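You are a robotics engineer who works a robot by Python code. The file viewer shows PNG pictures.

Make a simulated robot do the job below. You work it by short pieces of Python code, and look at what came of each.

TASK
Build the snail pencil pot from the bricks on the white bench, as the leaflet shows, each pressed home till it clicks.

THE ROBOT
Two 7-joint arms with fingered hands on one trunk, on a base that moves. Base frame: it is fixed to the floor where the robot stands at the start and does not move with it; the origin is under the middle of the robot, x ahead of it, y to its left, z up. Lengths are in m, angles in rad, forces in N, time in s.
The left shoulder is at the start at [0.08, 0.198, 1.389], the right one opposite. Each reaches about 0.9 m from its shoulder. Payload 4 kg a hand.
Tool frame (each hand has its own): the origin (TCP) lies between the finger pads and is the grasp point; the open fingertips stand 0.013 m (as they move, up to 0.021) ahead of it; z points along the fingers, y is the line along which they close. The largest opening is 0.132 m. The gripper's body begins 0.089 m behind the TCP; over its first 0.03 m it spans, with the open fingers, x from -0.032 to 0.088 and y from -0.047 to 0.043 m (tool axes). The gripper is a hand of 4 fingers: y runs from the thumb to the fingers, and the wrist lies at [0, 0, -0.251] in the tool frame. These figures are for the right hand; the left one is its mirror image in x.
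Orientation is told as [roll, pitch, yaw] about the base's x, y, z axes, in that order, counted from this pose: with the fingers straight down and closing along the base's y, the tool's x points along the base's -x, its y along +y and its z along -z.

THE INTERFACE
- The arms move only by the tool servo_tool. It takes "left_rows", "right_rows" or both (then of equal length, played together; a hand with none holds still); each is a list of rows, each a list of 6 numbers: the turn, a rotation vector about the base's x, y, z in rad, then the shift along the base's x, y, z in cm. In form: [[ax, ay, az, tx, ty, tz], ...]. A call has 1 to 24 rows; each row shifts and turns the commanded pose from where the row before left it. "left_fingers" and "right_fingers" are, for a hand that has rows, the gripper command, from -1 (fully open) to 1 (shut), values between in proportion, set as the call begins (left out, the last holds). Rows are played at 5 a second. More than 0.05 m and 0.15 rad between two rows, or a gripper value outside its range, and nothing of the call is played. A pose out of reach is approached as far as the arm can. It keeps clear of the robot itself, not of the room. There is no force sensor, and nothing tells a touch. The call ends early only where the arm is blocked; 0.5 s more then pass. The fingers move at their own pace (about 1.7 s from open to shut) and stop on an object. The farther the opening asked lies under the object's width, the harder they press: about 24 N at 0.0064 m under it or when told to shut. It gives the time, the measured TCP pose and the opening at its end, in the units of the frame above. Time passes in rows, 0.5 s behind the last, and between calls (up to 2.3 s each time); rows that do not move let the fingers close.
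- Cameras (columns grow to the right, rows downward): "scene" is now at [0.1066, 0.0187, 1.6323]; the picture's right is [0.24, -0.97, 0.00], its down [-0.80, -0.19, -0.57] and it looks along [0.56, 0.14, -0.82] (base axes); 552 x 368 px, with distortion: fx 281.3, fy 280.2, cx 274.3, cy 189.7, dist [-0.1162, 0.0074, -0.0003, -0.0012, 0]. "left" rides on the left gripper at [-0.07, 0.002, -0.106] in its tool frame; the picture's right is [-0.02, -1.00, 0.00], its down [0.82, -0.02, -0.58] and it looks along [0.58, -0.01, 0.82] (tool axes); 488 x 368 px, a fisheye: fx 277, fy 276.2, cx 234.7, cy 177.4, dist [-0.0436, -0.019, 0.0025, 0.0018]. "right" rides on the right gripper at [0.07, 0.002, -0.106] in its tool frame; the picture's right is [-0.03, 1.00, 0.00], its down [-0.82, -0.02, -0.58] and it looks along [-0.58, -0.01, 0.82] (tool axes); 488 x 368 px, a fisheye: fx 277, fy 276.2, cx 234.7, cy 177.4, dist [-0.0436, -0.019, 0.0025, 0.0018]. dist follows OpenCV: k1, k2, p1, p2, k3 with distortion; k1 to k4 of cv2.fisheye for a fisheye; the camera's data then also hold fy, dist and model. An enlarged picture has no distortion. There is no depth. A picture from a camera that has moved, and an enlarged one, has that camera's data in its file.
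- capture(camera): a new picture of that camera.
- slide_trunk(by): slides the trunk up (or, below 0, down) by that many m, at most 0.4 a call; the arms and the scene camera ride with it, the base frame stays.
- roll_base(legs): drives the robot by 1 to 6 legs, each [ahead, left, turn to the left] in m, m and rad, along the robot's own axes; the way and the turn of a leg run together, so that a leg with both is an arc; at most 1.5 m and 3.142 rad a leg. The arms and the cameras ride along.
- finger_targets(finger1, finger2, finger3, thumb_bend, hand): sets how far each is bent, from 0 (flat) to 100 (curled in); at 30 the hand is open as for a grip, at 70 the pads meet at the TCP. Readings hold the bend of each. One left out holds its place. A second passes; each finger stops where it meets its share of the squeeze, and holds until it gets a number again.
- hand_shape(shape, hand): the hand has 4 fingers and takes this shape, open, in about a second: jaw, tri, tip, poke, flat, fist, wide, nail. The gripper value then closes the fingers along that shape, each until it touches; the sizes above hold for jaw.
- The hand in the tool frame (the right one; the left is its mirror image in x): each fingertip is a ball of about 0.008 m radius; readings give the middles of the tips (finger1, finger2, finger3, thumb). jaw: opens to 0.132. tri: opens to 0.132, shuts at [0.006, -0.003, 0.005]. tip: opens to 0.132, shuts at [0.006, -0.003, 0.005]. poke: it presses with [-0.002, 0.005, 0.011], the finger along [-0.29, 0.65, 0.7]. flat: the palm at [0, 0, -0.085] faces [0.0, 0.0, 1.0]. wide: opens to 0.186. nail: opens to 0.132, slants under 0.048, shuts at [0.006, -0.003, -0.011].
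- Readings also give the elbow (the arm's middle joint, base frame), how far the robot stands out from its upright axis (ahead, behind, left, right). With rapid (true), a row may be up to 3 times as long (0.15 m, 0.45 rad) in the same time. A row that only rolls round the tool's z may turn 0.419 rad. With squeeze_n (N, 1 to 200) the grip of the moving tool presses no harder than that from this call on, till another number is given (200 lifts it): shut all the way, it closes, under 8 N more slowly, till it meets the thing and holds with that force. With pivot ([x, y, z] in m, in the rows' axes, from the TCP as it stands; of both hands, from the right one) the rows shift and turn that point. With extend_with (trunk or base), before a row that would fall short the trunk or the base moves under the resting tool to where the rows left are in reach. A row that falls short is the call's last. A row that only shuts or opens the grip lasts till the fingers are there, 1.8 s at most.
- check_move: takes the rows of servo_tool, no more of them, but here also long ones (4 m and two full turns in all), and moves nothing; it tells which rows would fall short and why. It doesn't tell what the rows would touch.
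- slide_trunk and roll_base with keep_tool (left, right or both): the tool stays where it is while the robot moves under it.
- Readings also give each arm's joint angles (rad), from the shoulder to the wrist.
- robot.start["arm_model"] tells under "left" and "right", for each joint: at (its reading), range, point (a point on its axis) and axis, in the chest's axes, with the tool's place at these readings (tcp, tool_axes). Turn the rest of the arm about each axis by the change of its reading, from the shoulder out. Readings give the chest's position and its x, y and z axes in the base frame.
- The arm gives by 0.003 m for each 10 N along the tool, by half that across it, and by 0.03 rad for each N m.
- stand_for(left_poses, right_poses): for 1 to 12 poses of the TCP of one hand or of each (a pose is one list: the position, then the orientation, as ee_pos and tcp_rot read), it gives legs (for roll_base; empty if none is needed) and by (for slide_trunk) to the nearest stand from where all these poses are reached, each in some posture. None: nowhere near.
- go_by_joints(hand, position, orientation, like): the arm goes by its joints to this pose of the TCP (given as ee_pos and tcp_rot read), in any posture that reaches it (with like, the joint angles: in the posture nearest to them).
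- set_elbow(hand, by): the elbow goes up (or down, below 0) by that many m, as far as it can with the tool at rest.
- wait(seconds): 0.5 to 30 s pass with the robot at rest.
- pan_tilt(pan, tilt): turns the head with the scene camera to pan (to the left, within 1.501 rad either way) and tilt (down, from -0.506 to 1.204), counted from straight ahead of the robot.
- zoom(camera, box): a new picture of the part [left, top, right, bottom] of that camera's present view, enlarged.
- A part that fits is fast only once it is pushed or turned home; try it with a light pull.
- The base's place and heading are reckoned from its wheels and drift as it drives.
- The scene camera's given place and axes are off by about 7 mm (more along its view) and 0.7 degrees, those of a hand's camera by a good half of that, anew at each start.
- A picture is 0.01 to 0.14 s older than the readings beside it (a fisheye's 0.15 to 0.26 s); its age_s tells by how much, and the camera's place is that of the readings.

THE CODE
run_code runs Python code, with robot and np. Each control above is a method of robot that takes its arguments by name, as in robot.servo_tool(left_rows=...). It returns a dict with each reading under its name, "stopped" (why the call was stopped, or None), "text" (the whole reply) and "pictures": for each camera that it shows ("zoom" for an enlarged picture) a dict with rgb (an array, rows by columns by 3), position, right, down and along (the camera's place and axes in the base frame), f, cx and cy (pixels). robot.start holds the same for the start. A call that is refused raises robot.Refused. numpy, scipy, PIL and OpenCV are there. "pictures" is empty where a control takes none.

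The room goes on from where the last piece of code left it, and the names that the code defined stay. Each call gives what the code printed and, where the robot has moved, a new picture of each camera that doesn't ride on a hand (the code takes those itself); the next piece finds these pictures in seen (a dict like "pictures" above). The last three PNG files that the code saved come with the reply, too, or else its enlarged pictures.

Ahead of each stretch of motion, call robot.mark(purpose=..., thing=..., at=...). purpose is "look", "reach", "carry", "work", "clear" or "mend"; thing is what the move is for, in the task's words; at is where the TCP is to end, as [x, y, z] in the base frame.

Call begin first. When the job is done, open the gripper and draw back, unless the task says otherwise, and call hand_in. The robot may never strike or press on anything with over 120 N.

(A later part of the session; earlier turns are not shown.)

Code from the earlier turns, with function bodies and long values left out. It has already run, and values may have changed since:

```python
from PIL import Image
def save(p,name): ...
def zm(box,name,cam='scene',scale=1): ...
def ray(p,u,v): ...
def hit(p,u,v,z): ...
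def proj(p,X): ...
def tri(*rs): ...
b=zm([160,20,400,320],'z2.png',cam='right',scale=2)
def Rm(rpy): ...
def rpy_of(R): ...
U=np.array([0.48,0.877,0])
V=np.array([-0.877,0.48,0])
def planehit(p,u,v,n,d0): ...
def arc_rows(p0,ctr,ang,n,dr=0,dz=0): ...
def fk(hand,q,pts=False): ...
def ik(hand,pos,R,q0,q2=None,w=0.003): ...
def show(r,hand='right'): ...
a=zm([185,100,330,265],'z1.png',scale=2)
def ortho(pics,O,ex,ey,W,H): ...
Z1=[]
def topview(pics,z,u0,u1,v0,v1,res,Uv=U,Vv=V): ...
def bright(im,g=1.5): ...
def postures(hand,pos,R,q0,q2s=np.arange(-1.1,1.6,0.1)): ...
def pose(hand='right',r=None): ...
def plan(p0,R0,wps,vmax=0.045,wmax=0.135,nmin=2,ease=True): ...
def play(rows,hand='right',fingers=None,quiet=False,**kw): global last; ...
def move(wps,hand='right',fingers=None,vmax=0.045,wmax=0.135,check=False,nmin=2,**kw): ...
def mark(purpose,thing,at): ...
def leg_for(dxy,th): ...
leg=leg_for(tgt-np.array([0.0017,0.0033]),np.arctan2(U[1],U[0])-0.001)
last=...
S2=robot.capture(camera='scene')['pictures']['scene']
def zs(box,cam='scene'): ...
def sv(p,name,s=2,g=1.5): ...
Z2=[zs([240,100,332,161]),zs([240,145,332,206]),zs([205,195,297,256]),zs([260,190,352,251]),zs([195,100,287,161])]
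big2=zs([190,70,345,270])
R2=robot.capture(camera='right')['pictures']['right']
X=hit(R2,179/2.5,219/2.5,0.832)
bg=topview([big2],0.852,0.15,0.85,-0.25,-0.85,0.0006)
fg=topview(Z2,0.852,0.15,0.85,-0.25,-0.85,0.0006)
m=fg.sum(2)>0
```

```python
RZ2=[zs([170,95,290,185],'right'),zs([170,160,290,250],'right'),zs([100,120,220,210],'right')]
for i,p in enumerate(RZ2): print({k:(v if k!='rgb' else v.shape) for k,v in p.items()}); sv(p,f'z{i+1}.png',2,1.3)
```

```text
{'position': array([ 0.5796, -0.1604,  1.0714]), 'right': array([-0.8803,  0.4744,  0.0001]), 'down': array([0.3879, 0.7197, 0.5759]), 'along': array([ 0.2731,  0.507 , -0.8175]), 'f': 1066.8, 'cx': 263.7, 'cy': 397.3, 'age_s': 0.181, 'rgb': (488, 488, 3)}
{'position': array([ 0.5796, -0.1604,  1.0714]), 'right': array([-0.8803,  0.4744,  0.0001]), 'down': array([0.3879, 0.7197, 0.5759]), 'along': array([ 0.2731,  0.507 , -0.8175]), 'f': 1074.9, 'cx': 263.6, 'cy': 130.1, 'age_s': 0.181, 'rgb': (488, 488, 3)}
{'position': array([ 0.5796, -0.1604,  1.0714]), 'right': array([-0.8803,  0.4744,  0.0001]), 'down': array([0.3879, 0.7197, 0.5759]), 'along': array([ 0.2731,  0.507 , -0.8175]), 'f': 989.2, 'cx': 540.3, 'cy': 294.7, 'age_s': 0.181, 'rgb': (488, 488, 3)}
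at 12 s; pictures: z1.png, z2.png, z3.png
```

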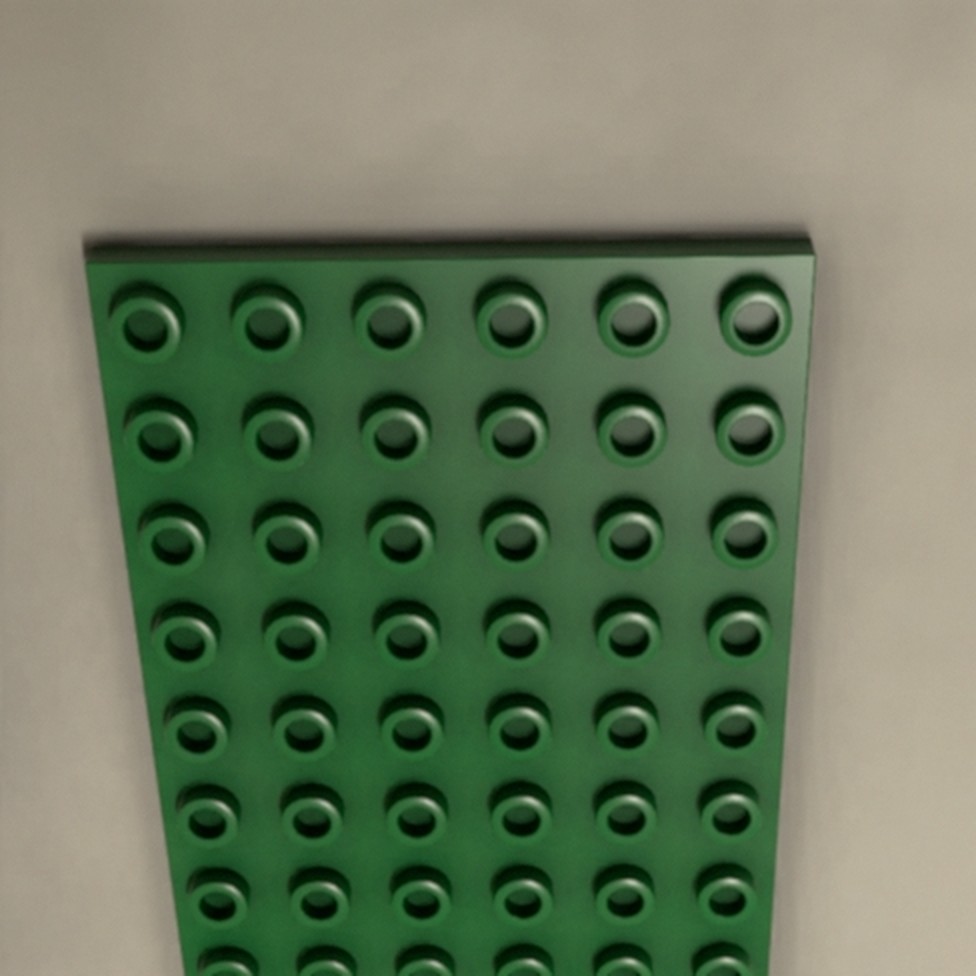

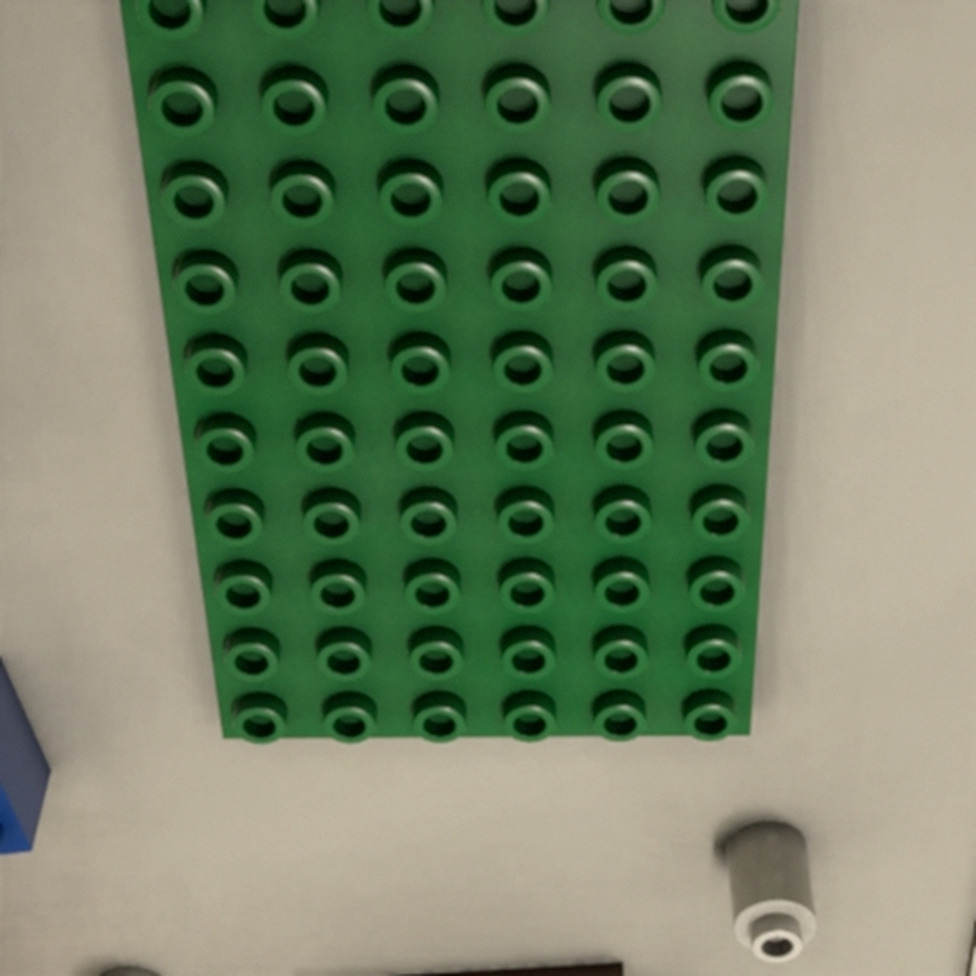

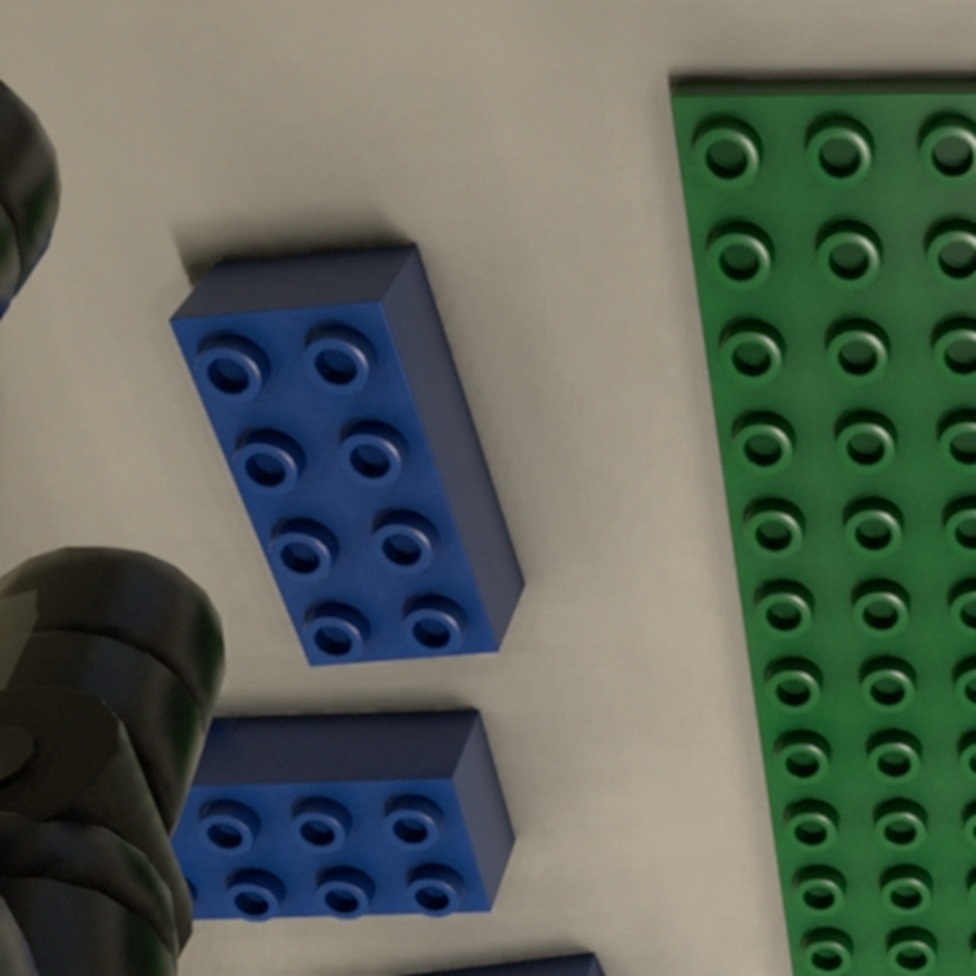

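```python
lib = r'''
import numpy as np, cv2
from scipy.spatial.transform import Rotation as Rot
from scipy.ndimage import map_coordinates, gaussian_filter
from scipy.optimize import least_squares
from PIL import Image
D=dict(P=0.016,H=0.0192,gap=0.0002,ro=0.0047,ri=0.0030,sh=0.0044,PT=0.004,rr=0.0076,bh=0.0064)
def camRt(p): return np.array([p['right'],p['down'],p['along']],float),np.array(p['position'],float)
def pj(p,X):
    R,t=camRt(p); c=(X-t)@R.T
    return np.stack([p['f']*c[...,0]/c[...,2]+p['cx'],p['f']*c[...,1]/c[...,2]+p['cy']],-1)
def T4(pos,R):
    T=np.eye(4);T[:3,:3]=R;T[:3,3]=pos;return T
def Tz(x,y,z,a): return T4([x,y,z],Rot.from_euler('z',a).as_matrix())
def ap(T,X): return X@T[:3,:3].T+T[:3,3]
def seg(a,b,step=0.0012):
    a=np.array(a,float);b=np.array(b,float);n=max(2,int(np.linalg.norm(b-a)/step))
    s=(np.arange(n)+.5)/n
    return a+np.outer(s,b-a),np.tile((b-a)/np.linalg.norm(b-a),(n,1))
def circ(c,r,n=20):
    a=(np.arange(n)+.5)*2*np.pi/n
    return np.array(c)+r*np.c_[np.cos(a),np.sin(a),0*a],np.c_[-np.sin(a),np.cos(a),0*a]
class Part:
    """origin: middle of the underside; x along nx"""
    def __init__(s,kind,d=None):
        d=d or D; s.kind=kind; P=d['P']; s.boxes=[]; s.cyls=[]; E=[]; s.round=kind in('round','dot')
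        if s.round:
            h=d['H'] if kind=='round' else d['bh']; s.h=h; r=d['rr']
            s.cyls=[(0,0,r,0,h),(0,0,d['ro'],h,h+d['sh'])]
            E+=[(*circ([0,0,h],r,40),0),(*circ([0,0,0],r,40),0),(*circ([0,0,h+d['sh']],d['ro'],28),1),(*circ([0,0,h+d['sh']],d['ri'],20),2)]
            s.studs=np.array([[0,0,h+d['sh']]])
        else:
            nx,ny,h={'plate':(12,6,d['PT']),'24':(4,2,d['H']),'22':(2,2,d['H']),'slope':(2,2,d['H'])}[kind]
            s.h=h; a=nx*P/2-d['gap']/2;b=ny*P/2-d['gap']/2; s.a,s.b=a,b
            cs=[(-a,-b),(a,-b),(a,b),(-a,b)]
            st=[((i-(nx-1)/2)*P,(j-(ny-1)/2)*P) for i in range(nx) for j in range(ny)]
            if kind=='slope':
                hl=d.get('hl',0.004); st=[x for x in st if x[0]>0]
                s.boxes=[([0,-b,0],[a,b,h]),([-a,-b,0],[a,b,hl])]+[([-a*(1-k/8),-b,0],[a,b,hl+(h-hl)*k/8]) for k in range(1,8)]
                for k in range(4):
                    c,e=cs[k],cs[(k+1)%4]; E.append((*seg([*c,0],[*e,0]),0)); E.append((*seg([*c,0],[*c,h if c[0]>0 else hl]),0))
                for y in(-b,b): E+=[(*seg([0,y,h],[a,y,h]),0),(*seg([0,y,h],[-a,y,hl]),0)]
                E+=[(*seg([a,-b,h],[a,b,h]),0),(*seg([0,-b,h],[0,b,h]),0),(*seg([-a,-b,hl],[-a,b,hl]),0)]
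            else:
                s.boxes=[([-a,-b,0],[a,b,h])]
                for k in range(4):
                    c,e=cs[k],cs[(k+1)%4]
                    E+=[(*seg([*c,h],[*e,h]),0),(*seg([*c,0],[*e,0]),3),(*seg([*c,0],[*c,h]),0)]
            for x,y in st:
                s.cyls.append((x,y,d['ro'],h,h+d['sh']))
                E+=[(*circ([x,y,h+d['sh']],d['ro'],16),1),(*circ([x,y,h+d['sh']],d['ri'],12),2)]
            s.studs=np.array([[x,y,h+d['sh']] for x,y in st])
        s.X=np.vstack([e[0] for e in E]);s.Tn=np.vstack([e[1] for e in E]);s.tag=np.concatenate([[e[2]]*len(e[0]) for e in E])
def hidden(part,T,X,o,eps=1.5e-4):
    Ti=np.linalg.inv(T); X=ap(Ti,X); o=ap(Ti,o[None])[0]; d=o-X; h=np.zeros(len(X),bool)
    d=np.where(np.abs(d)<1e-12,1e-12,d)
    for lo,hi in part.boxes:
        t1=(np.array(lo)+eps-X)/d;t2=(np.array(hi)-eps-X)/d
        tn=np.minimum(t1,t2).max(1);tf=np.maximum(t1,t2).min(1); h|=(tf>np.maximum(tn,0))&(tn<1)
    for x,y,r,z0,z1 in part.cyls:
        ex=X[:,0]-x;ey=X[:,1]-y;A=d[:,0]**2+d[:,1]**2;B=ex*d[:,0]+ey*d[:,1];C=ex*ex+ey*ey-(r-eps)**2
        dis=B*B-A*C; sq=np.sqrt(np.maximum(dis,0)); t1=(z0+eps-X[:,2])/d[:,2];t2=(z1-eps-X[:,2])/d[:,2]
        tn=np.maximum((-B-sq)/A,np.minimum(t1,t2));tf=np.minimum((-B+sq)/A,np.maximum(t1,t2))
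        h|=(dis>0)&(tf>np.maximum(tn,0))&(tn<1)
    return h
def hidden_caps(caps,X,o):
    h=np.zeros(len(X),bool); d=o-X; L=np.linalg.norm(d,axis=1,keepdims=True); d=d/L
    for c,r in caps:
        t=((c-X)*d).sum(1,keepdims=True).clip(0,None); h|=np.linalg.norm(X+d*t-c,axis=1)<r
    return h
def prep(p):
    if 'lg' not in p:
        im=np.sqrt(p['rgb'].astype(np.float32)+4); p['lg']=[gaussian_filter(im[...,k],0.8) for k in range(3)]
    return p['lg']
def points(objs,p,occ=(),tags=(0,1,2,3)):
    """objs: list of (part,T) -> visible edge points (world), tangents, tags"""
    o=np.array(p['position']); X=np.vstack([ap(T,q.X) for q,T in objs]);Tn=np.vstack([q.Tn@T[:3,:3].T for q,T in objs]);tag=np.concatenate([q.tag for q,T in objs])
    ex=[]
    for q,T in objs:
        if q.round:
            ol=ap(np.linalg.inv(T),o[None])[0]; r=q.cyls[0][2]; dd=np.hypot(*ol[:2])
            if dd>r*1.5:
                for sg in(-1,1):
                    a=np.arctan2(ol[1],ol[0])+sg*np.arccos(r/dd); x,t=seg([r*np.cos(a),r*np.sin(a),0],[r*np.cos(a),r*np.sin(a),q.h],0.0008)
                    X=np.vstack([X,ap(T,x)]);Tn=np.vstack([Tn,t@T[:3,:3].T]);tag=np.r_[tag,[0]*len(x)]
    uv=pj(p,X);H,W=p['rgb'].shape[:2]
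    m=(uv[:,0]>6)&(uv[:,0]<W-7)&(uv[:,1]>6)&(uv[:,1]<H-7)&np.isin(tag,tags)&((X-o)@np.array(p['along'])>0.01)
    X,Tn,tag=X[m],Tn[m],tag[m]
    h=np.zeros(len(X),bool)
    for q,T in list(objs)+list(occ): h|=hidden(q,T,X,o)
    if 'caps' in p: h|=hidden_caps(p['caps'],X,o)
    return X[~h],Tn[~h],tag[~h]
def search(p,X,Tn,rng):
    """rng in m. returns found px, normals, strength, px per m"""
    uv=pj(p,X); t=pj(p,X+Tn*1e-4)-uv; tl=np.linalg.norm(t,axis=1,keepdims=True); t=t/tl; n=np.c_[-t[:,1],t[:,0]]
    sc=p['f']/((X-np.array(p['position']))@np.array(p['along']))
    R=max(2.0,rng*np.median(sc)); s=np.arange(-np.ceil(R)-1,np.ceil(R)+1.01,0.5)
    G=0
    for ch in prep(p):
        pr=0
        for k in(-1,0,1):
            q=uv[:,None,:]+s[None,:,None]*n[:,None,:]+k*t[:,None,:]
            pr=pr+map_coordinates(ch,[q[...,1],q[...,0]],order=1,mode='nearest')/3
        G=G+(pr[:,2:]-pr[:,:-2])**2
    G=np.sqrt(G); s=s[1:-1]
    pk=np.zeros_like(G); pk[:,1:-1]=np.where((G[:,1:-1]>=G[:,:-2])&(G[:,1:-1]>=G[:,2:]),G[:,1:-1],0)
    k=(pk*np.exp(-0.5*(s/R)**2)).argmax(1).clip(1,len(s)-2); i=np.arange(len(X))
    a,b,c=G[i,k-1],G[i,k],G[i,k+1]; off=s[k]+0.5*np.clip(0.5*(a-c)/np.minimum(a-2*b+c,-1e-9),-1,1)
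    return uv+off[:,None]*n,n,pk[i,k],sc
WT={0:1.0,1:0.6,2:0.6,3:0.5}
def fit(objs,pics,dof='xyzw',occ=(),rngs=(0.003,0.002,0.001,0.0006,0.0004),tags=(0,1,2,3),ctr=None,prior=None,verbose=False):
    """rigid fit of a group; returns dT (world), info. dof out of x y z r p w (base axes)"""
    idx=['xyzrpw'.index(c) for c in dof]; dT=np.eye(4); tot=np.zeros(6)
    c0=np.mean([T[:3,3] for q,T in objs],0) if ctr is None else np.array(ctr)
    def mk(x):
        R=Rot.from_rotvec(x[3:]).as_matrix(); return T4(c0+x[:3]-R@c0,R)
    for rng in rngs:
        cur=[(q,dT@T) for q,T in objs]; obs=[]; Ti=np.linalg.inv(dT)
        for p in pics:
            X,Tn,tag=points(cur,p,occ,tags)
            if len(X)<3: continue
            f,n,g,sc=search(p,X,Tn,rng); w=np.clip((g-0.04)/0.25,0,1)*np.array([WT[t] for t in tag])
            obs.append((p,ap(Ti,X),f,n,w,sc))
        if not obs: return dT,dict(n=0)
        def res(v):
            x=np.zeros(6);x[idx]=v; M=mk(x)
            e=np.concatenate([((pj(p,ap(M,X))-f)*n).sum(1)/sc for p,X,f,n,w,sc in obs])*1000
            return e
        W=np.concatenate([o[4] for o in obs]); v=tot[idx].copy(); cs=max(rng*300,0.12)
        for it in range(6):
            e=res(v); J=np.stack([(res(v+np.eye(len(v))[k]*1e-5)-e)/1e-5 for k in range(len(v))],1)
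            w=W/(1+(e/cs)**2)**2; A=J.T@(J*w[:,None]); b=J.T@(w*e)
            pw=np.array([1e3]*3+[1e0]*3)[idx] if prior is None else (0.15/np.array(prior,float)[idx])**2*30
            A=A+np.diag(pw); b=b+pw*v
            v=v-np.linalg.solve(A,b)
        tot[idx]=v; dT=mk(tot)
    e=res(v); inl=(np.abs(e)<0.3)&(W>0.1)
    info=dict(n=len(e),inl=round(float(inl.sum()/max(1,(W>0.1).sum())),2),rms=round(float(np.sqrt(np.mean(e[inl]**2))),3) if inl.any() else None,d=np.r_[tot[:3]*1000,np.degrees(tot[3:])].round(2),sd=(np.sqrt(np.diag(np.linalg.inv(A)))*0.15*4*np.array([1e3]*3+[57.3]*3)[idx]).round(2))
    fit.obs=obs; fit.M=dT
    return dT,info
def overlay(p,objs,occ=(),s=2,g=1.4,cols=((255,0,255),(0,255,255),(255,255,0))):
    im=(np.clip(p['rgb']/255.*g,0,1)**0.85*255).astype(np.uint8); im=cv2.resize(im,None,fx=s,fy=s,interpolation=cv2.INTER_CUBIC)
    for k,ob in enumerate(objs):
        X,_,_=points([ob],p,[o for o in objs if o is not ob]+list(occ))
        for u,v in (pj(p,X)+.5)*s-.5 if len(X) else []:
            cv2.circle(im,(int(round(u*16)),int(round(v*16))),14,cols[k%len(cols)],-1,cv2.LINE_AA,4)
    return im
def xyzw(T): return np.r_[T[:3,3],np.arctan2(T[1,0],T[0,0])]
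'''
open('lib.py','w').write(lib); exec(lib)
# first guess from plate corners
cs=[hit(RZ2[0],87/2,263/2,0.828),hit(RZ2[0],815/2,255/2,0.828),hit(RZ2[1],750/2,734/2,0.828),hit(RZ2[1],224/2,738/2,0.828)]
print(np.array(cs),[np.linalg.norm(cs[k]-cs[k-1]) for k in range(4)])
c=np.mean(cs,0); d=cs[2]+cs[3]-cs[0]-cs[1]
PL=Part('plate'); Tp=Tz(c[0],c[1],0.824,np.arctan2(d[1],d[0]))
dT,info=fit([(PL,Tp)],RZ2[:2],'xyzrpw',rngs=(0.003,0.002),tags=(0,)); print(info); Tp=dT@Tp
dT,info=fit([(PL,Tp)],RZ2[:2],'xyzrpw',rngs=(0.001,0.0006,0.0004)); print(info); Tp=dT@Tp
print(xyzw(Tp),Rot.from_matrix(Tp[:3,:3]).as_euler('xyz'))
save(overlay(RZ2[0],[(PL,Tp)]),'z1.png');save(overlay(RZ2[1],[(PL,Tp)]),'z2.png')
```

```text
[[ 0.6703 -0.1022  0.828 ]
 [ 0.5938 -0.0621  0.828 ]
 [ 0.6738  0.0915  0.828 ]
 [ 0.7503  0.0514  0.828 ]] [np.float64(0.17318387233735644), np.float64(0.08634889544055162), np.float64(0.17322448620332148), np.float64(0.08631881342165369)]
{'n': 569, 'inl': 0.51, 'rms': 0.163, 'd': array([ 1.57,  2.59, -6.83,  0.3 ,  0.9 ,  0.18]), 'sd': array([0.16, 0.33, 0.36, 0.4 , 0.81, 0.07])}
{'n': 3360, 'inl': 0.54, 'rms': 0.163, 'd': array([-0.13, -0.14,  0.13,  0.14,  0.06,  0.02]), 'sd': array([0.14, 0.24, 0.36, 0.18, 0.22, 0.07])}
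[ 0.6735 -0.0029  0.8173  1.0943] [0.0184 0.001  1.0943]
at 12 s; pictures: z1.png, z2.png
```

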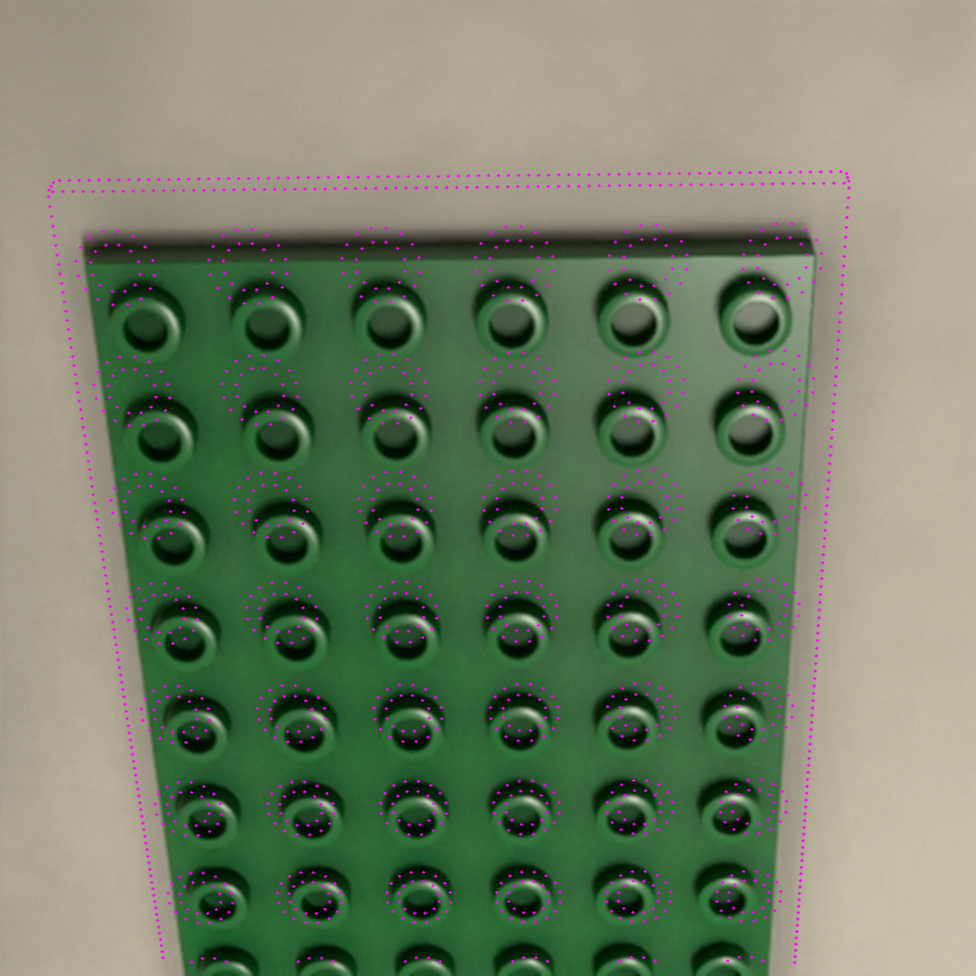

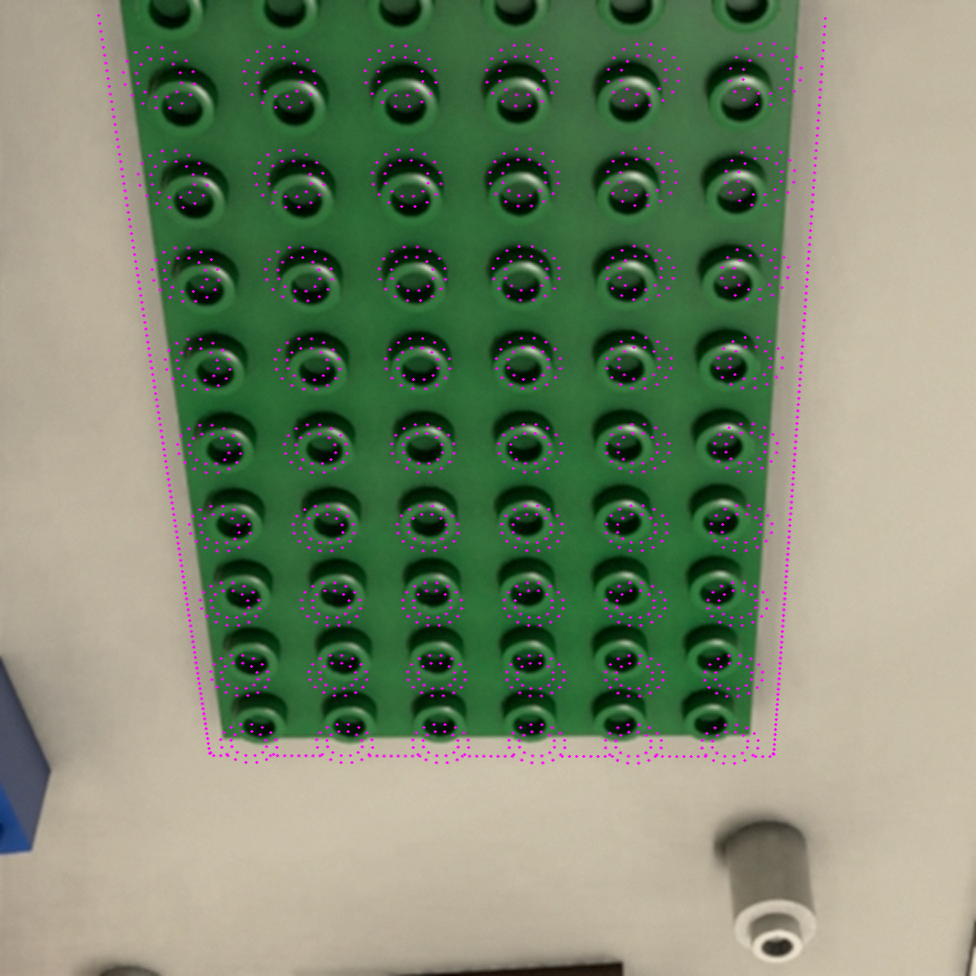

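```python
def pnp(obs,T0,dof='xyzrpw'):
    idx=['xyzrpw'.index(c) for c in dof]
    def mk(v):
        x=np.zeros(6);x[idx]=v; return T4(T0[:3,3]+x[:3],Rot.from_rotvec(x[3:]).as_matrix()@T0[:3,:3])
    f=lambda v: np.concatenate([pj(p,ap(mk(v),np.array([X],float)))[0]-np.array(uv) for p,X,uv in obs])
    s=least_squares(f,np.zeros(len(idx)),x_scale=0.01); return mk(s.x),np.abs(s.fun).max()
def px(u,v,s=2): return ((u+.5)/s-.5,(v+.5)/s-.5)
A_,B_,h=0.0959,0.0479,0.004
Tp,e=pnp([(RZ2[0],[-A_,-B_,h],px(87,263)),(RZ2[0],[-A_,B_,h],px(815,255)),(RZ2[1],[A_,B_,h],px(750,734)),(RZ2[1],[A_,-B_,h],px(224,738))],Tp); print(e)
dT,info=fit([(PL,Tp)],RZ2[:2],'xyzrpw',rngs=(0.001,0.0006,0.0004)); print(info); Tp=dT@Tp
print(xyzw(Tp),Rot.from_matrix(Tp[:3,:3]).as_euler('xyz'))
save(overlay(RZ2[0],[(PL,Tp)]),'z1.png')
Tb,e=pnp([(b0:=None) or o for o in []] or [(b,[-A_,-B_,h],px(274,661)),(b,[-A_,B_,h],px(331,577)),(b,[A_,B_,h],px(548,665)),(b,[A_,-B_,h],px(477,735))],Tp,'xyzw') if isinstance(b,dict) else (None,None); print(e,xyzw(Tb))
dT,info=fit([(PL,Tb)],[b],'xyzrpw',rngs=(0.0015,0.001,0.0006)); print(info); Tb=dT@Tb
print(xyzw(Tb),Rot.from_matrix(Tb[:3,:3]).as_euler('xyz'))
save(overlay(b,[(PL,Tb)],s=3)[800:1200,350:900],'z2.png')
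Ts,e=pnp([(big2,[-A_,-B_,h],px(755,572)),(big2,[-A_,B_,h],px(652,588)),(big2,[A_,B_,h],px(607,412))],Tp,'xyzw'); print(e,xyzw(Ts))
```

```text
0.212750508894203
{'n': 3437, 'inl': 0.91, 'rms': 0.135, 'd': array([-0.18, -0.56,  0.76, -0.12,  0.1 ,  0.01]), 'sd': array([0.07, 0.11, 0.17, 0.07, 0.09, 0.03])}
[0.682  0.0108 0.7982 1.0909] [0.005  0.0013 1.0909]
0.8210940241730782 [0.6972 0.0052 0.7969 1.0615]
{'n': 2660, 'inl': 0.28, 'rms': 0.139, 'd': array([ 0.03, -0.52,  0.71,  0.43, -0.67,  0.17]), 'sd': array([0.5 , 0.1 , 0.46, 0.1 , 0.12, 0.09])}
[0.6972 0.0047 0.7976 1.0645] [-0.0016 -0.0108  1.0645]
0.6130239923325007 [0.6953 0.0126 0.8032 1.0821]
at 12 s; pictures: z1.png, z2.png
```

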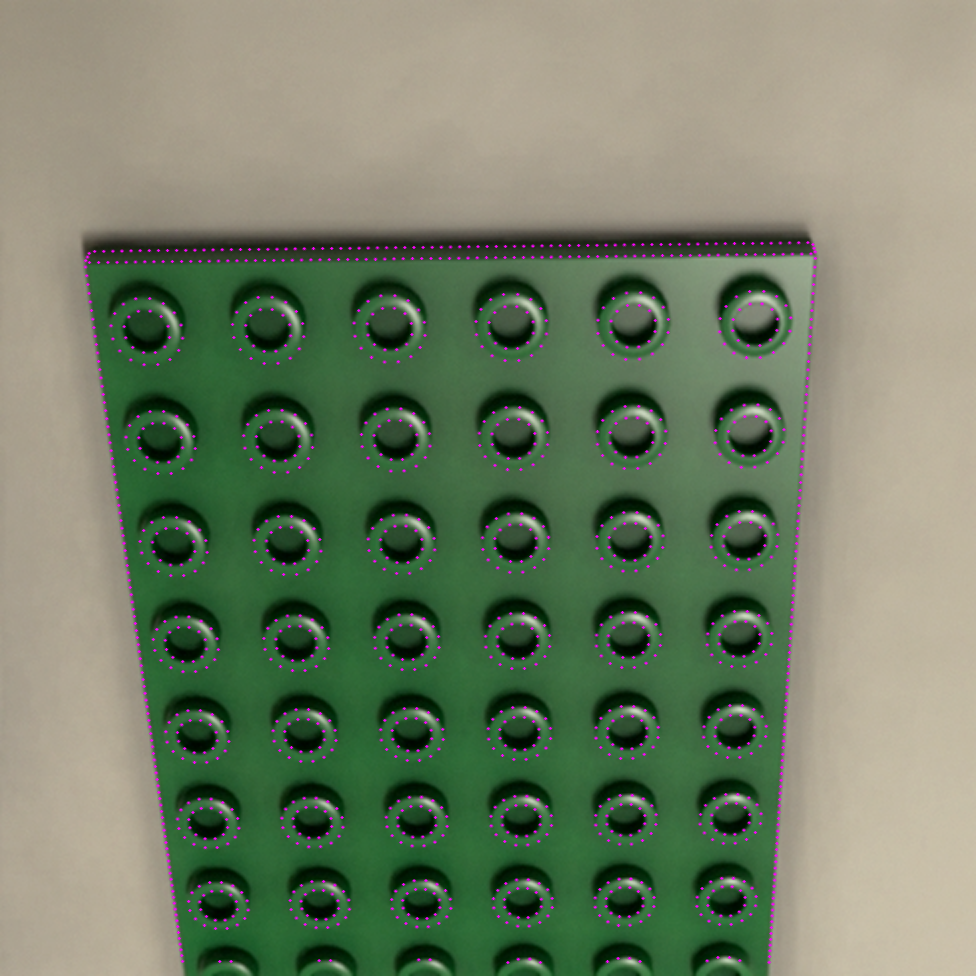

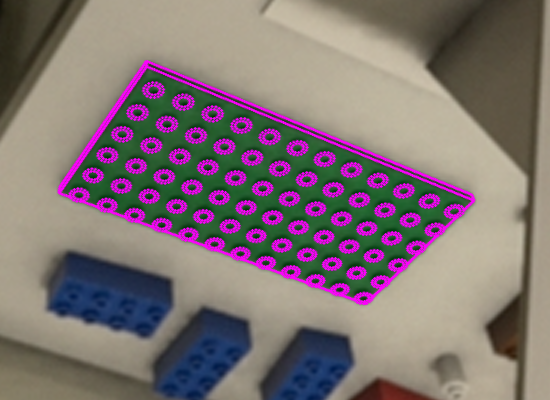

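```python
def score(objs,pics,tags,occ=()):
    tot=0;n=0
    for p in pics:
        X,Tn,tag=points(objs,p,occ,tags); uv=pj(p,X); t=pj(p,X+Tn*1e-4)-uv; t/=np.linalg.norm(t,axis=1,keepdims=True); nn=np.c_[-t[:,1],t[:,0]]
        G=0
        for ch in prep(p):
            a1=uv+.5*nn;a2=uv-.5*nn
            G=G+(map_coordinates(ch,[a1[:,1],a1[:,0]],order=3)-map_coordinates(ch,[a2[:,1],a2[:,0]],order=3))**2
        tot+=np.sqrt(G).sum();n+=len(X)
    return tot/n
dT,info=fit([(PL,Tp)],RZ2[:2],'xyzrpw',rngs=(0.0008,0.0005,0.0004),tags=(0,)); Tp=dT@Tp; print(info,xyzw(Tp),Rot.from_matrix(Tp[:3,:3]).as_euler('xyz'))
for tag,key,vals in [(1,'ro',(0.0042,0.0044,0.0046,0.0048,0.005)),(2,'ri',(0.0026,0.0028,0.003,0.0032,0.0034))]:
    for sh in (0.003,0.0034,0.0038,0.0042,0.0046):
        print(key,sh,[round(float(score([(Part('plate',{**D,'sh':sh,key:v}),Tp)],RZ2[:2],(tag,))),3) for v in vals])
p=RZ2[2]
B24=Part('24')
obs=[(p,[-.0319,-.0159,.0192],px(170,319)),(p,[-.0319,.0159,.0192],px(383,301)),(p,[.0319,.0159,.0192],px(498,651)),(p,[.0319,-.0159,.0192],px(310,664)),(p,[-.0319,.0159,0],px(415,243)),(p,[.0319,.0159,0],px(524,584))]
Tq,e=pnp(obs,Tp); print(e,xyzw(Tq),Rot.from_matrix(Tq[:3,:3]).as_euler('xyz'))
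dT,info=fit([(B24,Tq)],[p],'xyzrpw',rngs=(0.0008,0.0005,0.0004),tags=(0,3)); Tq=dT@Tq; print(info,xyzw(Tq),Rot.from_matrix(Tq[:3,:3]).as_euler('xyz'))
save(overlay(p,[(B24,Tq)],s=3)[300:1050,200:850],'z1.png')
```

```text
{'n': 578, 'inl': 0.99, 'rms': 0.074, 'd': array([ 0.1 ,  0.17, -0.01, -0.06,  0.04, -0.02]), 'sd': array([0.08, 0.11, 0.19, 0.12, 0.21, 0.05])} [0.6821 0.011  0.7982 1.0906] [0.0051 0.0026 1.0906]
ro 0.003 [1.505, 1.141, 0.723, 0.482, 0.413]
ro 0.0034 [1.454, 1.314, 0.989, 0.66, 0.471]
ro 0.0038 [1.145, 1.324, 1.271, 1.006, 0.705]
ro 0.0042 [0.72, 1.093, 1.289, 1.237, 0.998]
ro 0.0046 [0.482, 0.691, 0.974, 1.128, 1.104]
ri 0.003 [0.915, 1.102, 1.246, 1.34, 1.424]
ri 0.0034 [1.122, 1.435, 1.611, 1.559, 1.345]
ri 0.0038 [1.364, 1.815, 1.977, 1.758, 1.302]
ri 0.0042 [1.62, 2.042, 2.053, 1.684, 1.165]
ri 0.0046 [1.724, 1.915, 1.767, 1.389, 0.98]
1.1596448921322349 [ 0.7588 -0.0697  0.7923  1.1737] [-0.0053 -0.003   1.1737]
{'n': 285, 'inl': 0.9, 'rms': 0.068, 'd': array([-0.35, -0.07,  0.49,  0.29,  0.37,  0.23]), 'sd': array([0.58, 0.35, 0.78, 0.39, 0.42, 0.23])} [ 0.7585 -0.0697  0.7928  1.1776] [ 0.0027 -0.0052  1.1776]
at 12 s; pictures: z1.png
```

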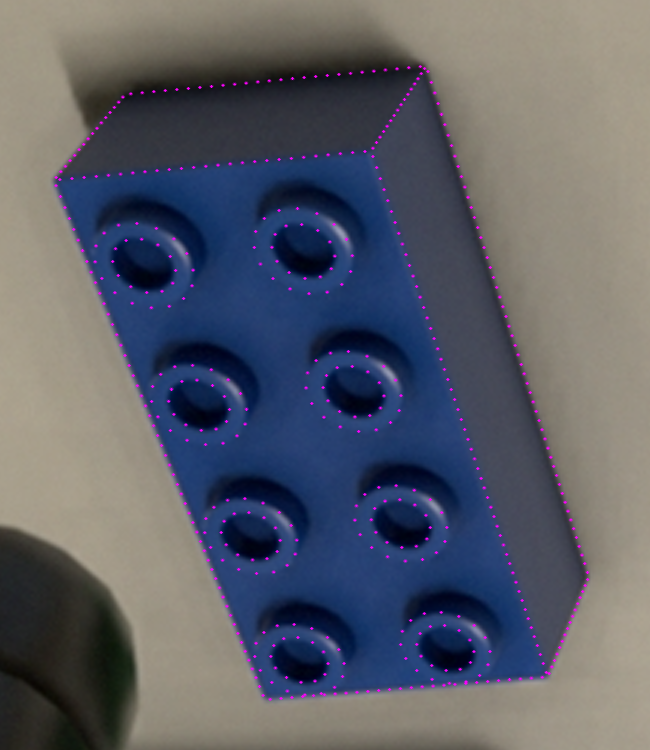

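```python
D.update(sh=0.0040,ro=0.0044,ri=0.0029,PT=0.0064)
PL=Part('plate');B24=Part('24');B22=Part('22');SL=Part('slope');RND=Part('round');DOT=Part('dot')
Tp=Tp@Tz(0,0,-0.0024,0)
dT,info=fit([(PL,Tp)],RZ2[:2],'xyzrpw',rngs=(0.0008,0.0005,0.0004)); Tp=dT@Tp; print(info,xyzw(Tp))
TP=Tz(*xyzw(Tp))   # level plate frame, origin on the bench
Ts=Ts@Tz(0,0,-0.0024,0)
dT,info=fit([(PL,Ts)],Z2[1:4],'xyzw',rngs=(0.002,0.001,0.0007,0.0005)); Ts=dT@Ts; print(info,xyzw(Ts))
def topT(pics,T,z,x0,x1,y0,y1,res):
    W=int((y0-y1)/res);H=int((x1-x0)/res)
    return ortho(pics,ap(T,np.array([[x1,y0,z]]))[0],-T[:3,1]*res,-T[:3,0]*res,W,H)
def grid(im,x1,y0,res,step=0.05):
    im=im.copy();H,W=im.shape[:2]
    for x in np.arange(np.floor(x1/step)*step,x1-H*res,-step):
        v=int(round((x1-x)/res)); cv2.line(im,(0,v),(W,v),(0,200,255),1); cv2.putText(im,'%.2f'%x,(2,v-2),0,0.45,(0,0,255),1)
    for y in np.arange(np.floor(y0/step)*step,y0-W*res,-step):
        u=int(round((y0-y)/res)); cv2.line(im,(u,0),(u,H),(0,200,255),1); cv2.putText(im,'%.2f'%y,(u+2,12),0,0.45,(0,0,255),1)
    return im
bg=topT([big2],Ts,0.0192,-0.15,0.55,0.35,-0.25,0.000625); fg=topT(Z2,Ts,0.0192,-0.15,0.55,0.35,-0.25,0.000625)
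m=fg.sum(2)>0; bg[m]=fg[m]; save(grid(bright(bg),0.55,0.35,0.000625),'t2.png')
# S1 view: register through the parts seen in both
Ts1=Tb.copy(); Ts1=Tz(*xyzw(Ts1))
Ts1=Tz(*(xyzw(Tb)+xyzw(Ts)*0))
bg=topT([a],Ts1,0.0192,-0.15,0.55,0.35,-0.25,0.000625); fg=topT(Z1,Ts1,0.0192,-0.15,0.55,0.35,-0.25,0.000625)
m=fg.sum(2)>0; bg[m]=fg[m]; save(grid(bright(bg),0.55,0.35,0.000625),'t1.png')
```

```text
{'n': 3448, 'inl': 0.87, 'rms': 0.142, 'd': array([-0.06, -0.07,  0.11, -0.01, -0.01,  0.01]), 'sd': array([0.07, 0.1 , 0.16, 0.07, 0.1 , 0.03])} [0.682  0.0109 0.7959 1.0908]
{'n': 3977, 'inl': 0.49, 'rms': 0.156, 'd': array([-3.93, -2.58,  7.71,  0.  ,  0.  ,  0.26]), 'sd': array([0.21, 0.18, 0.46, 0.04])} [0.6914 0.01   0.8085 1.0867]
at 12 s; pictures: t2.png, t1.png
```

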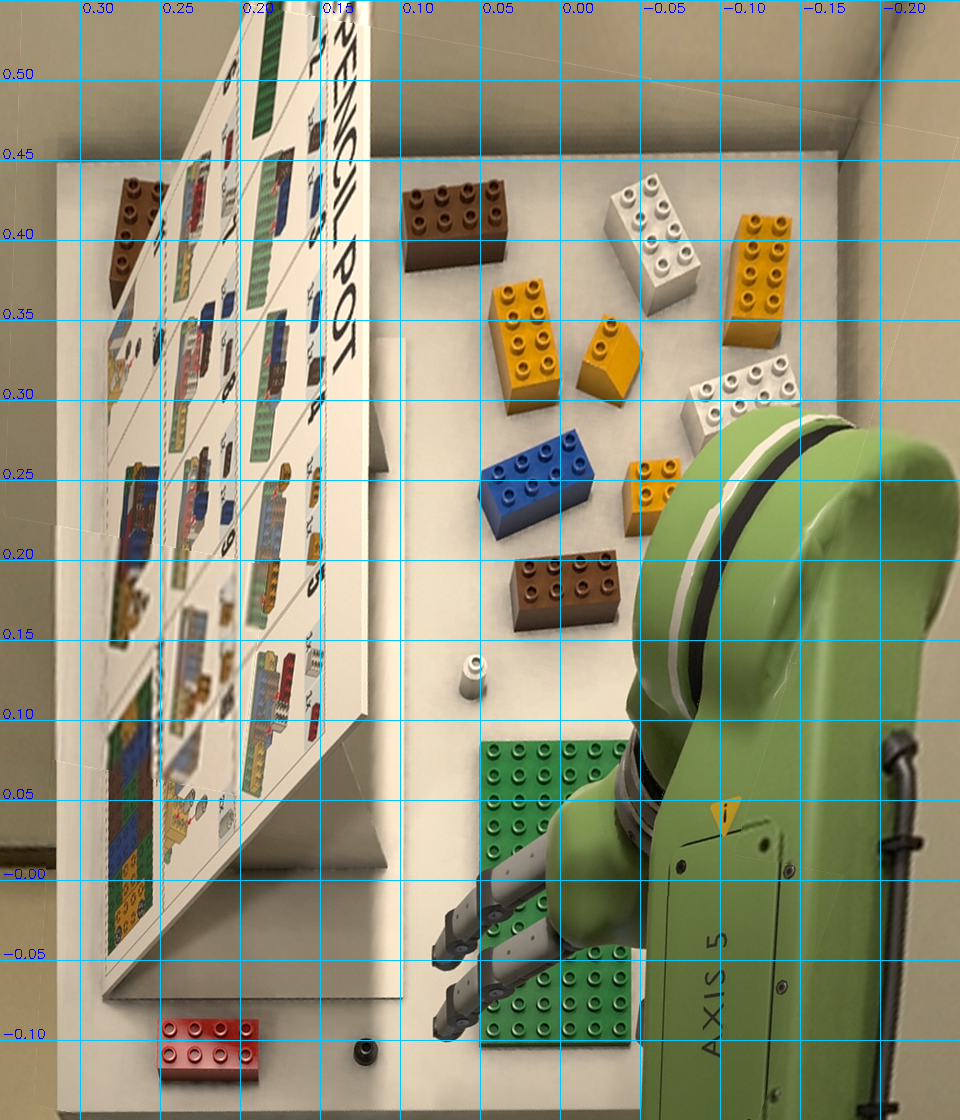

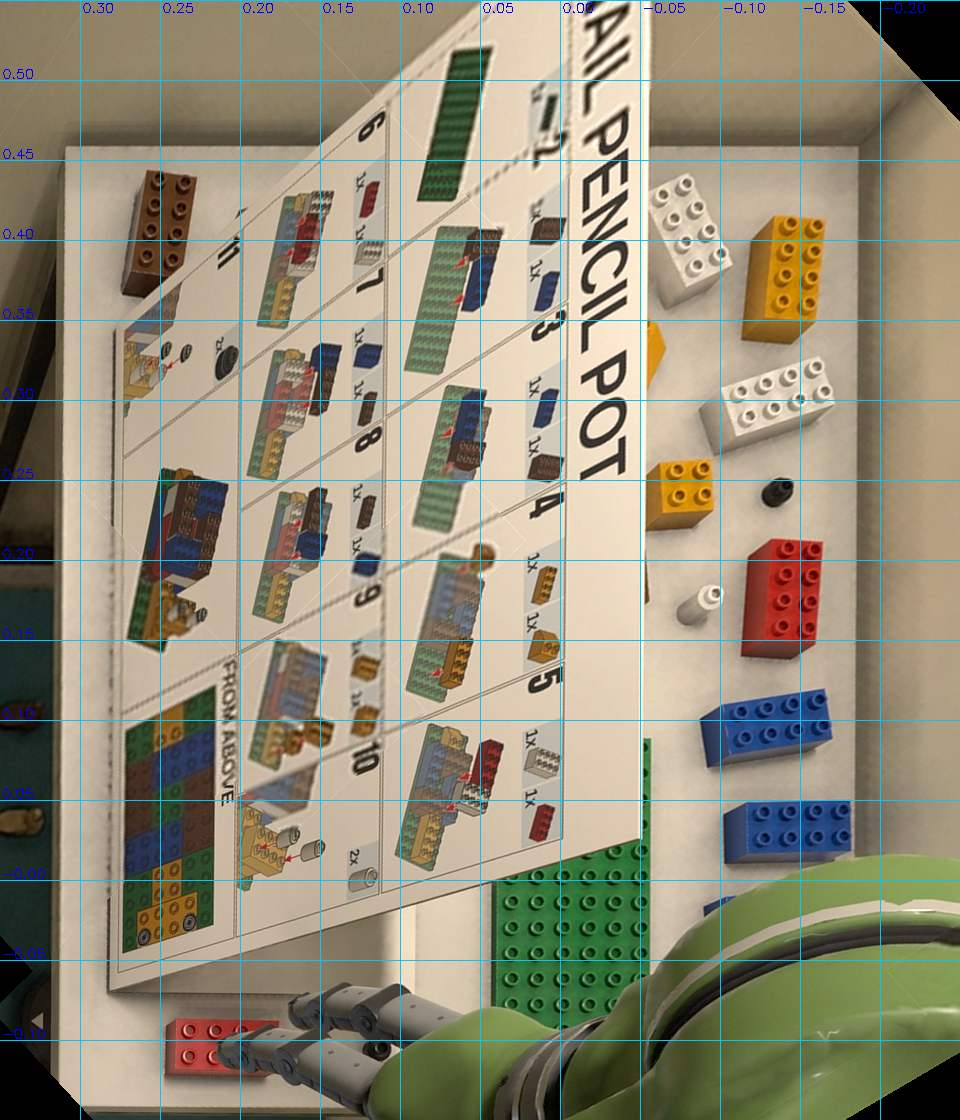

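```python
TPi=np.linalg.inv(TP); Tsi=np.linalg.inv(Ts)
sv(zs([300,230,400,368]),'z1.png',2)
wz=zs([300,230,400,368])
for uv in [(100,226),(150,219),(200,212),(336,305),(347,350)]:
    X=hit(S2,*uv,0.0126); print(uv,ap(Tsi,X[None])[0])
# leaflet top corners from two scene views
T1i=np.linalg.inv(Ts1)
def rayT(p,u,v,Ti):
    o,d=ray(p,u,v); return ap(Ti,o[None])[0],Ti[:3,:3]@d
print('far top',tri(rayT(a,358/2,20/2,T1i),rayT(big2,453/2,25/2,Tsi)))
print('near top',tri(rayT(a,833/2,347/2,T1i),rayT(big2,529/2,410/2,Tsi)))
print('near bottom',tri(rayT(a,651/2,698/2,T1i),rayT(big2,372/2,604/2,Tsi)))
ch=np.array(last['chest position']); Rc=np.array(last['chest axes']).T
print('robot',ap(TPi,ch[None]),'wrist px',pj(big2,pose()[0]+[0,0,0.251])*2,'mm/px',1000*((pose()[0]+[0,0,0.251]-big2['position'])@big2['along'])/big2['f']/2)
hd=np.arctan2(Rc[1,0],Rc[0,0]); sh=ch+Rc@np.array([0.078,-0.198,0])
p0,R0_=pose()
for bear in (-0.6,-0.8,-1.1):
  for rad in (0.18,0.22,0.28):
    out=[]
    for z in (0.77,0.87):
        mid=np.array([sh[0]+0.36*np.cos(hd+bear*0.8),sh[1]+0.36*np.sin(hd+bear*0.8),0.85]); tg=np.array([sh[0]+rad*np.cos(hd+bear),sh[1]+rad*np.sin(hd+bear),z])
        rows=plan(p0,R0_,[(mid,Rm([0,0,hd+bear*0.8])),(tg,Rm([0,0,hd+bear]))])
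        out.append(robot.check_move(right_rows=rows)['text'].split('\n')[0][:170])
    print(bear,rad,out)
```

```text
(100, 226) [ 0.5005  1.1612 -0.801 ]
(150, 219) [ 0.4939  0.8213 -0.7994]
(200, 212) [ 0.4866  0.4911 -0.7977]
(336, 305) [-0.2414 -0.2109 -0.7952]
(347, 350) [-0.4763 -0.2035 -0.7955]
far top (array([0.3292, 0.1401, 0.2863]), [0.004658444206260049, 0.00465844420626014])
near top (array([-0.0754,  0.1407,  0.2818]), [0.004235399134718979, 0.004235399134719037])
near bottom (array([-0.073 ,  0.2826,  0.0293]), [0.003174481577121453, 0.0031744815771215257])
robot [[-0.5492  0.188   0.5898]] wrist px [765.6791 320.3089] mm/px 0.5218218522167487
-0.6 0.18 ["right hand would fall short: row 12 (row 12: the arm would meet the robot's body; short by 0.009 m and 0.0 rad; no clear posture reaches the last pose from here; it does ", "right hand would fall short: row 12 (row 12: the arm would meet the robot's body; short by 0.024 m and 0.017 rad; no clear posture reaches the last pose from here; it doe"]
-0.6 0.22 ['every row is in reach', 'every row is in reach']
-0.6 0.28 ['every row is in reach', 'every row is in reach']
-0.8 0.18 ["right hand would fall short: row 14 (row 14: the arm would meet the robot's body; short by 0.007 m and 0.0 rad; no clear posture reaches the last pose from here; it does ", "right hand would fall short: row 14 (row 14: the arm would meet the robot's body; short by 0.022 m and 0.017 rad; the last pose is in reach with the trunk moved by -0.05 "]
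-0.8 0.22 ['every row is in reach', 'every row is in reach']
-0.8 0.28 ['every row is in reach', 'every row is in reach']
-1.1 0.18 ['every row is in reach', 'every row is in reach']
-1.1 0.22 ['every row is in reach', 'every row is in reach']
-1.1 0.28 ['every row is in reach', 'every row is in reach']
at 12 s; pictures: scene, z1.png
```

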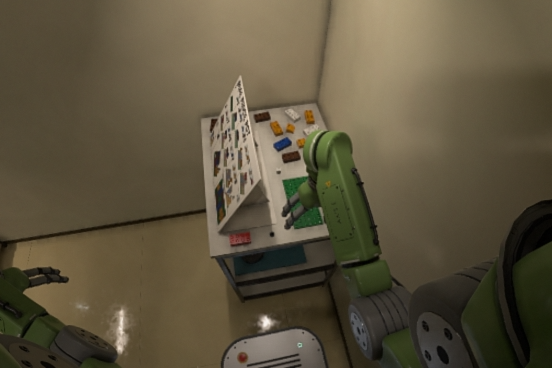

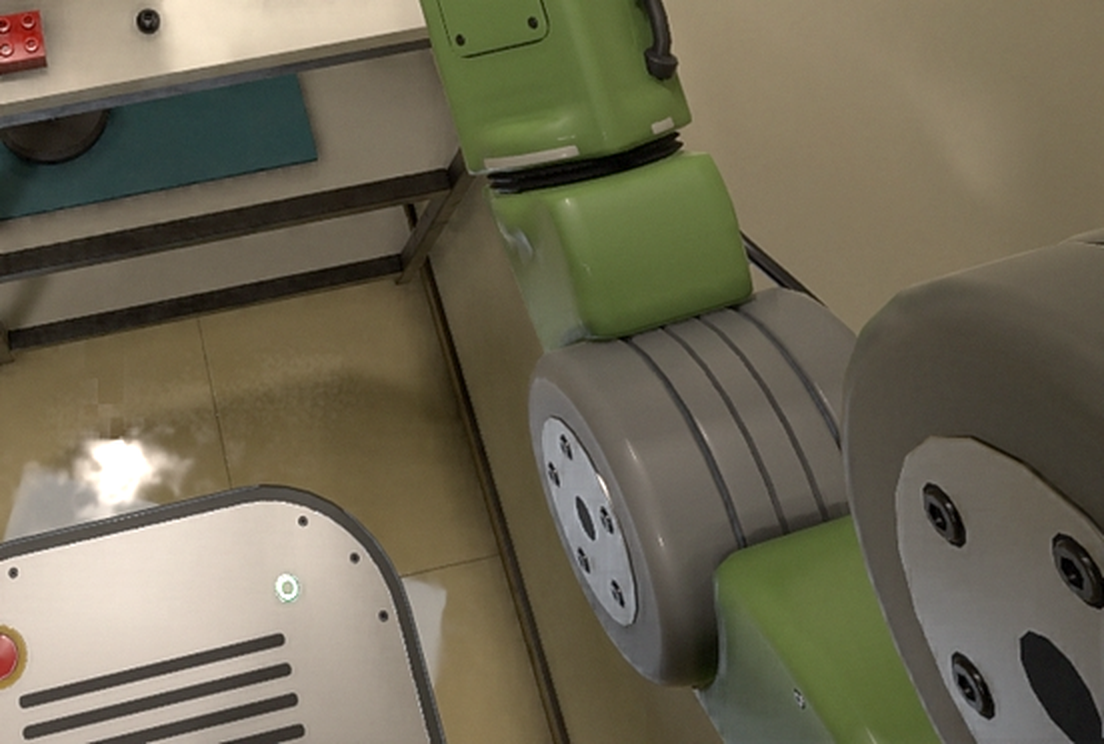

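```python
def W(x,y,z): return ap(TP,np.array([[x,y,z]],float))[0]     # plate frame (z above bench) -> base frame
def PY(): return np.arctan2(TP[1,0],TP[0,0])
def RW(yaw=0,tilt=0,tdir=0):
    """tool down, yaw in the plate frame; tilt leans the fingertips toward bearing tdir"""
    ax=np.array([np.sin(PY()+tdir),-np.cos(PY()+tdir),0])
    return Rot.from_rotvec(ax*tilt).as_matrix()@Rm([0,0,PY()+yaw])
def gv(w): return float(np.clip(1-2*w/0.132,-1,1))
tg=W(0.05,-0.045,0.105)
rows=move([(tg,RW(0))],check=True)
mark('reach','blue brick',tg)
play(rows,fingers=gv(0.048))
ch=np.array(last['chest position']); Rc=np.array(last['chest axes']).T; hd=np.arctan2(Rc[1,0],Rc[0,0])
d=W(-0.447,0.133,0)-ch; d=Rot.from_euler('z',-hd).apply(d)
leg=leg_for(d[:2],PY()+np.radians(40)-hd); print(leg)
R3=robot.capture(camera='right')['pictures']['right']; sv(R3,'r.png',2.5,1.5)
RZ3=[zs([170,20,310,125],'right'),zs([160,110,310,220],'right')]
print(last['text'])
```

```text
6 every row is in reach
right fingertips at the last pose, as now bent (base frame): [[0.672, 0.053, 0.895], [0.688, 0.085, 0.895], [0.82, 0.017, 0.895], [0.803, -0.015, 0.895]]
t 13.9 pos [0.7456, 0.0346, 0.8985] rot [-0.001, 0.002, 1.091] open 0.0517 q [0.079, 0.309, 0.679, 0.661, 2.464, 2.026, 0.824] elbow [0.5798, -0.2286, 1.1623] chest [0.262, -0.3881, 1.3855] stopped None
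[0.0769867859776017, -0.08857694611967962, 0.6887423395156538]
time: 13.9
left_ee_pos: [-0.0698, 0.1356, 0.9622]
left_tcp_rot: [-0.002, -0.001, 1.973]
left_opening: 0.1321
left_shape: jaw
left_bend: [30.0, 30.0, 30.0, 30.0]
left_fingertips: [[-0.0182, 0.0738, 0.005], [0.0173, 0.0751, 0.0046], [0.0181, -0.0734, 0.005], [-0.0177, -0.074, 0.005]]
left_joint angles: [0.956, -0.318, 1.307, 0.864, 0.878, -2.347, 2.361]
left_elbow: [0.0735, -0.1349, 1.1642]
right_ee_pos: [0.7456, 0.0346, 0.8985]
right_tcp_rot: [-0.001, 0.002, 1.091]
right_opening: 0.0517
right_shape: jaw
right_bend: [55.0, 55.0, 55.0, 54.0]
right_fingertips: [[0.0175, 0.0326, 0.0061], [-0.0182, 0.0327, 0.0064], [-0.0182, -0.0333, 0.006], [0.0178, -0.0361, 0.0067]]
right_joint angles: [0.079, 0.309, 0.679, 0.661, 2.464, 2.026, 0.824]
right_elbow: [0.5798, -0.2286, 1.1623]
right joints allow a turn about the tool's z of: [2.269, -3.84]
trunk travel left (down, up): [-0.795, 0.045]
robot x, y, heading: [0.2584, -0.3935, 1.096]
stands out: [0.66, 0.275, 0.615, 0.307]
chest position: [0.262, -0.3881, 1.3855]
chest axes: [[0.4534, 0.8913, -0.0025], [-0.8913, 0.4534, -0.0006], [0.0005, 0.0025, 1.0]]
head pan, tilt: [-0.202, 1.0]
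at 14 s; pictures: scene, r.png
```

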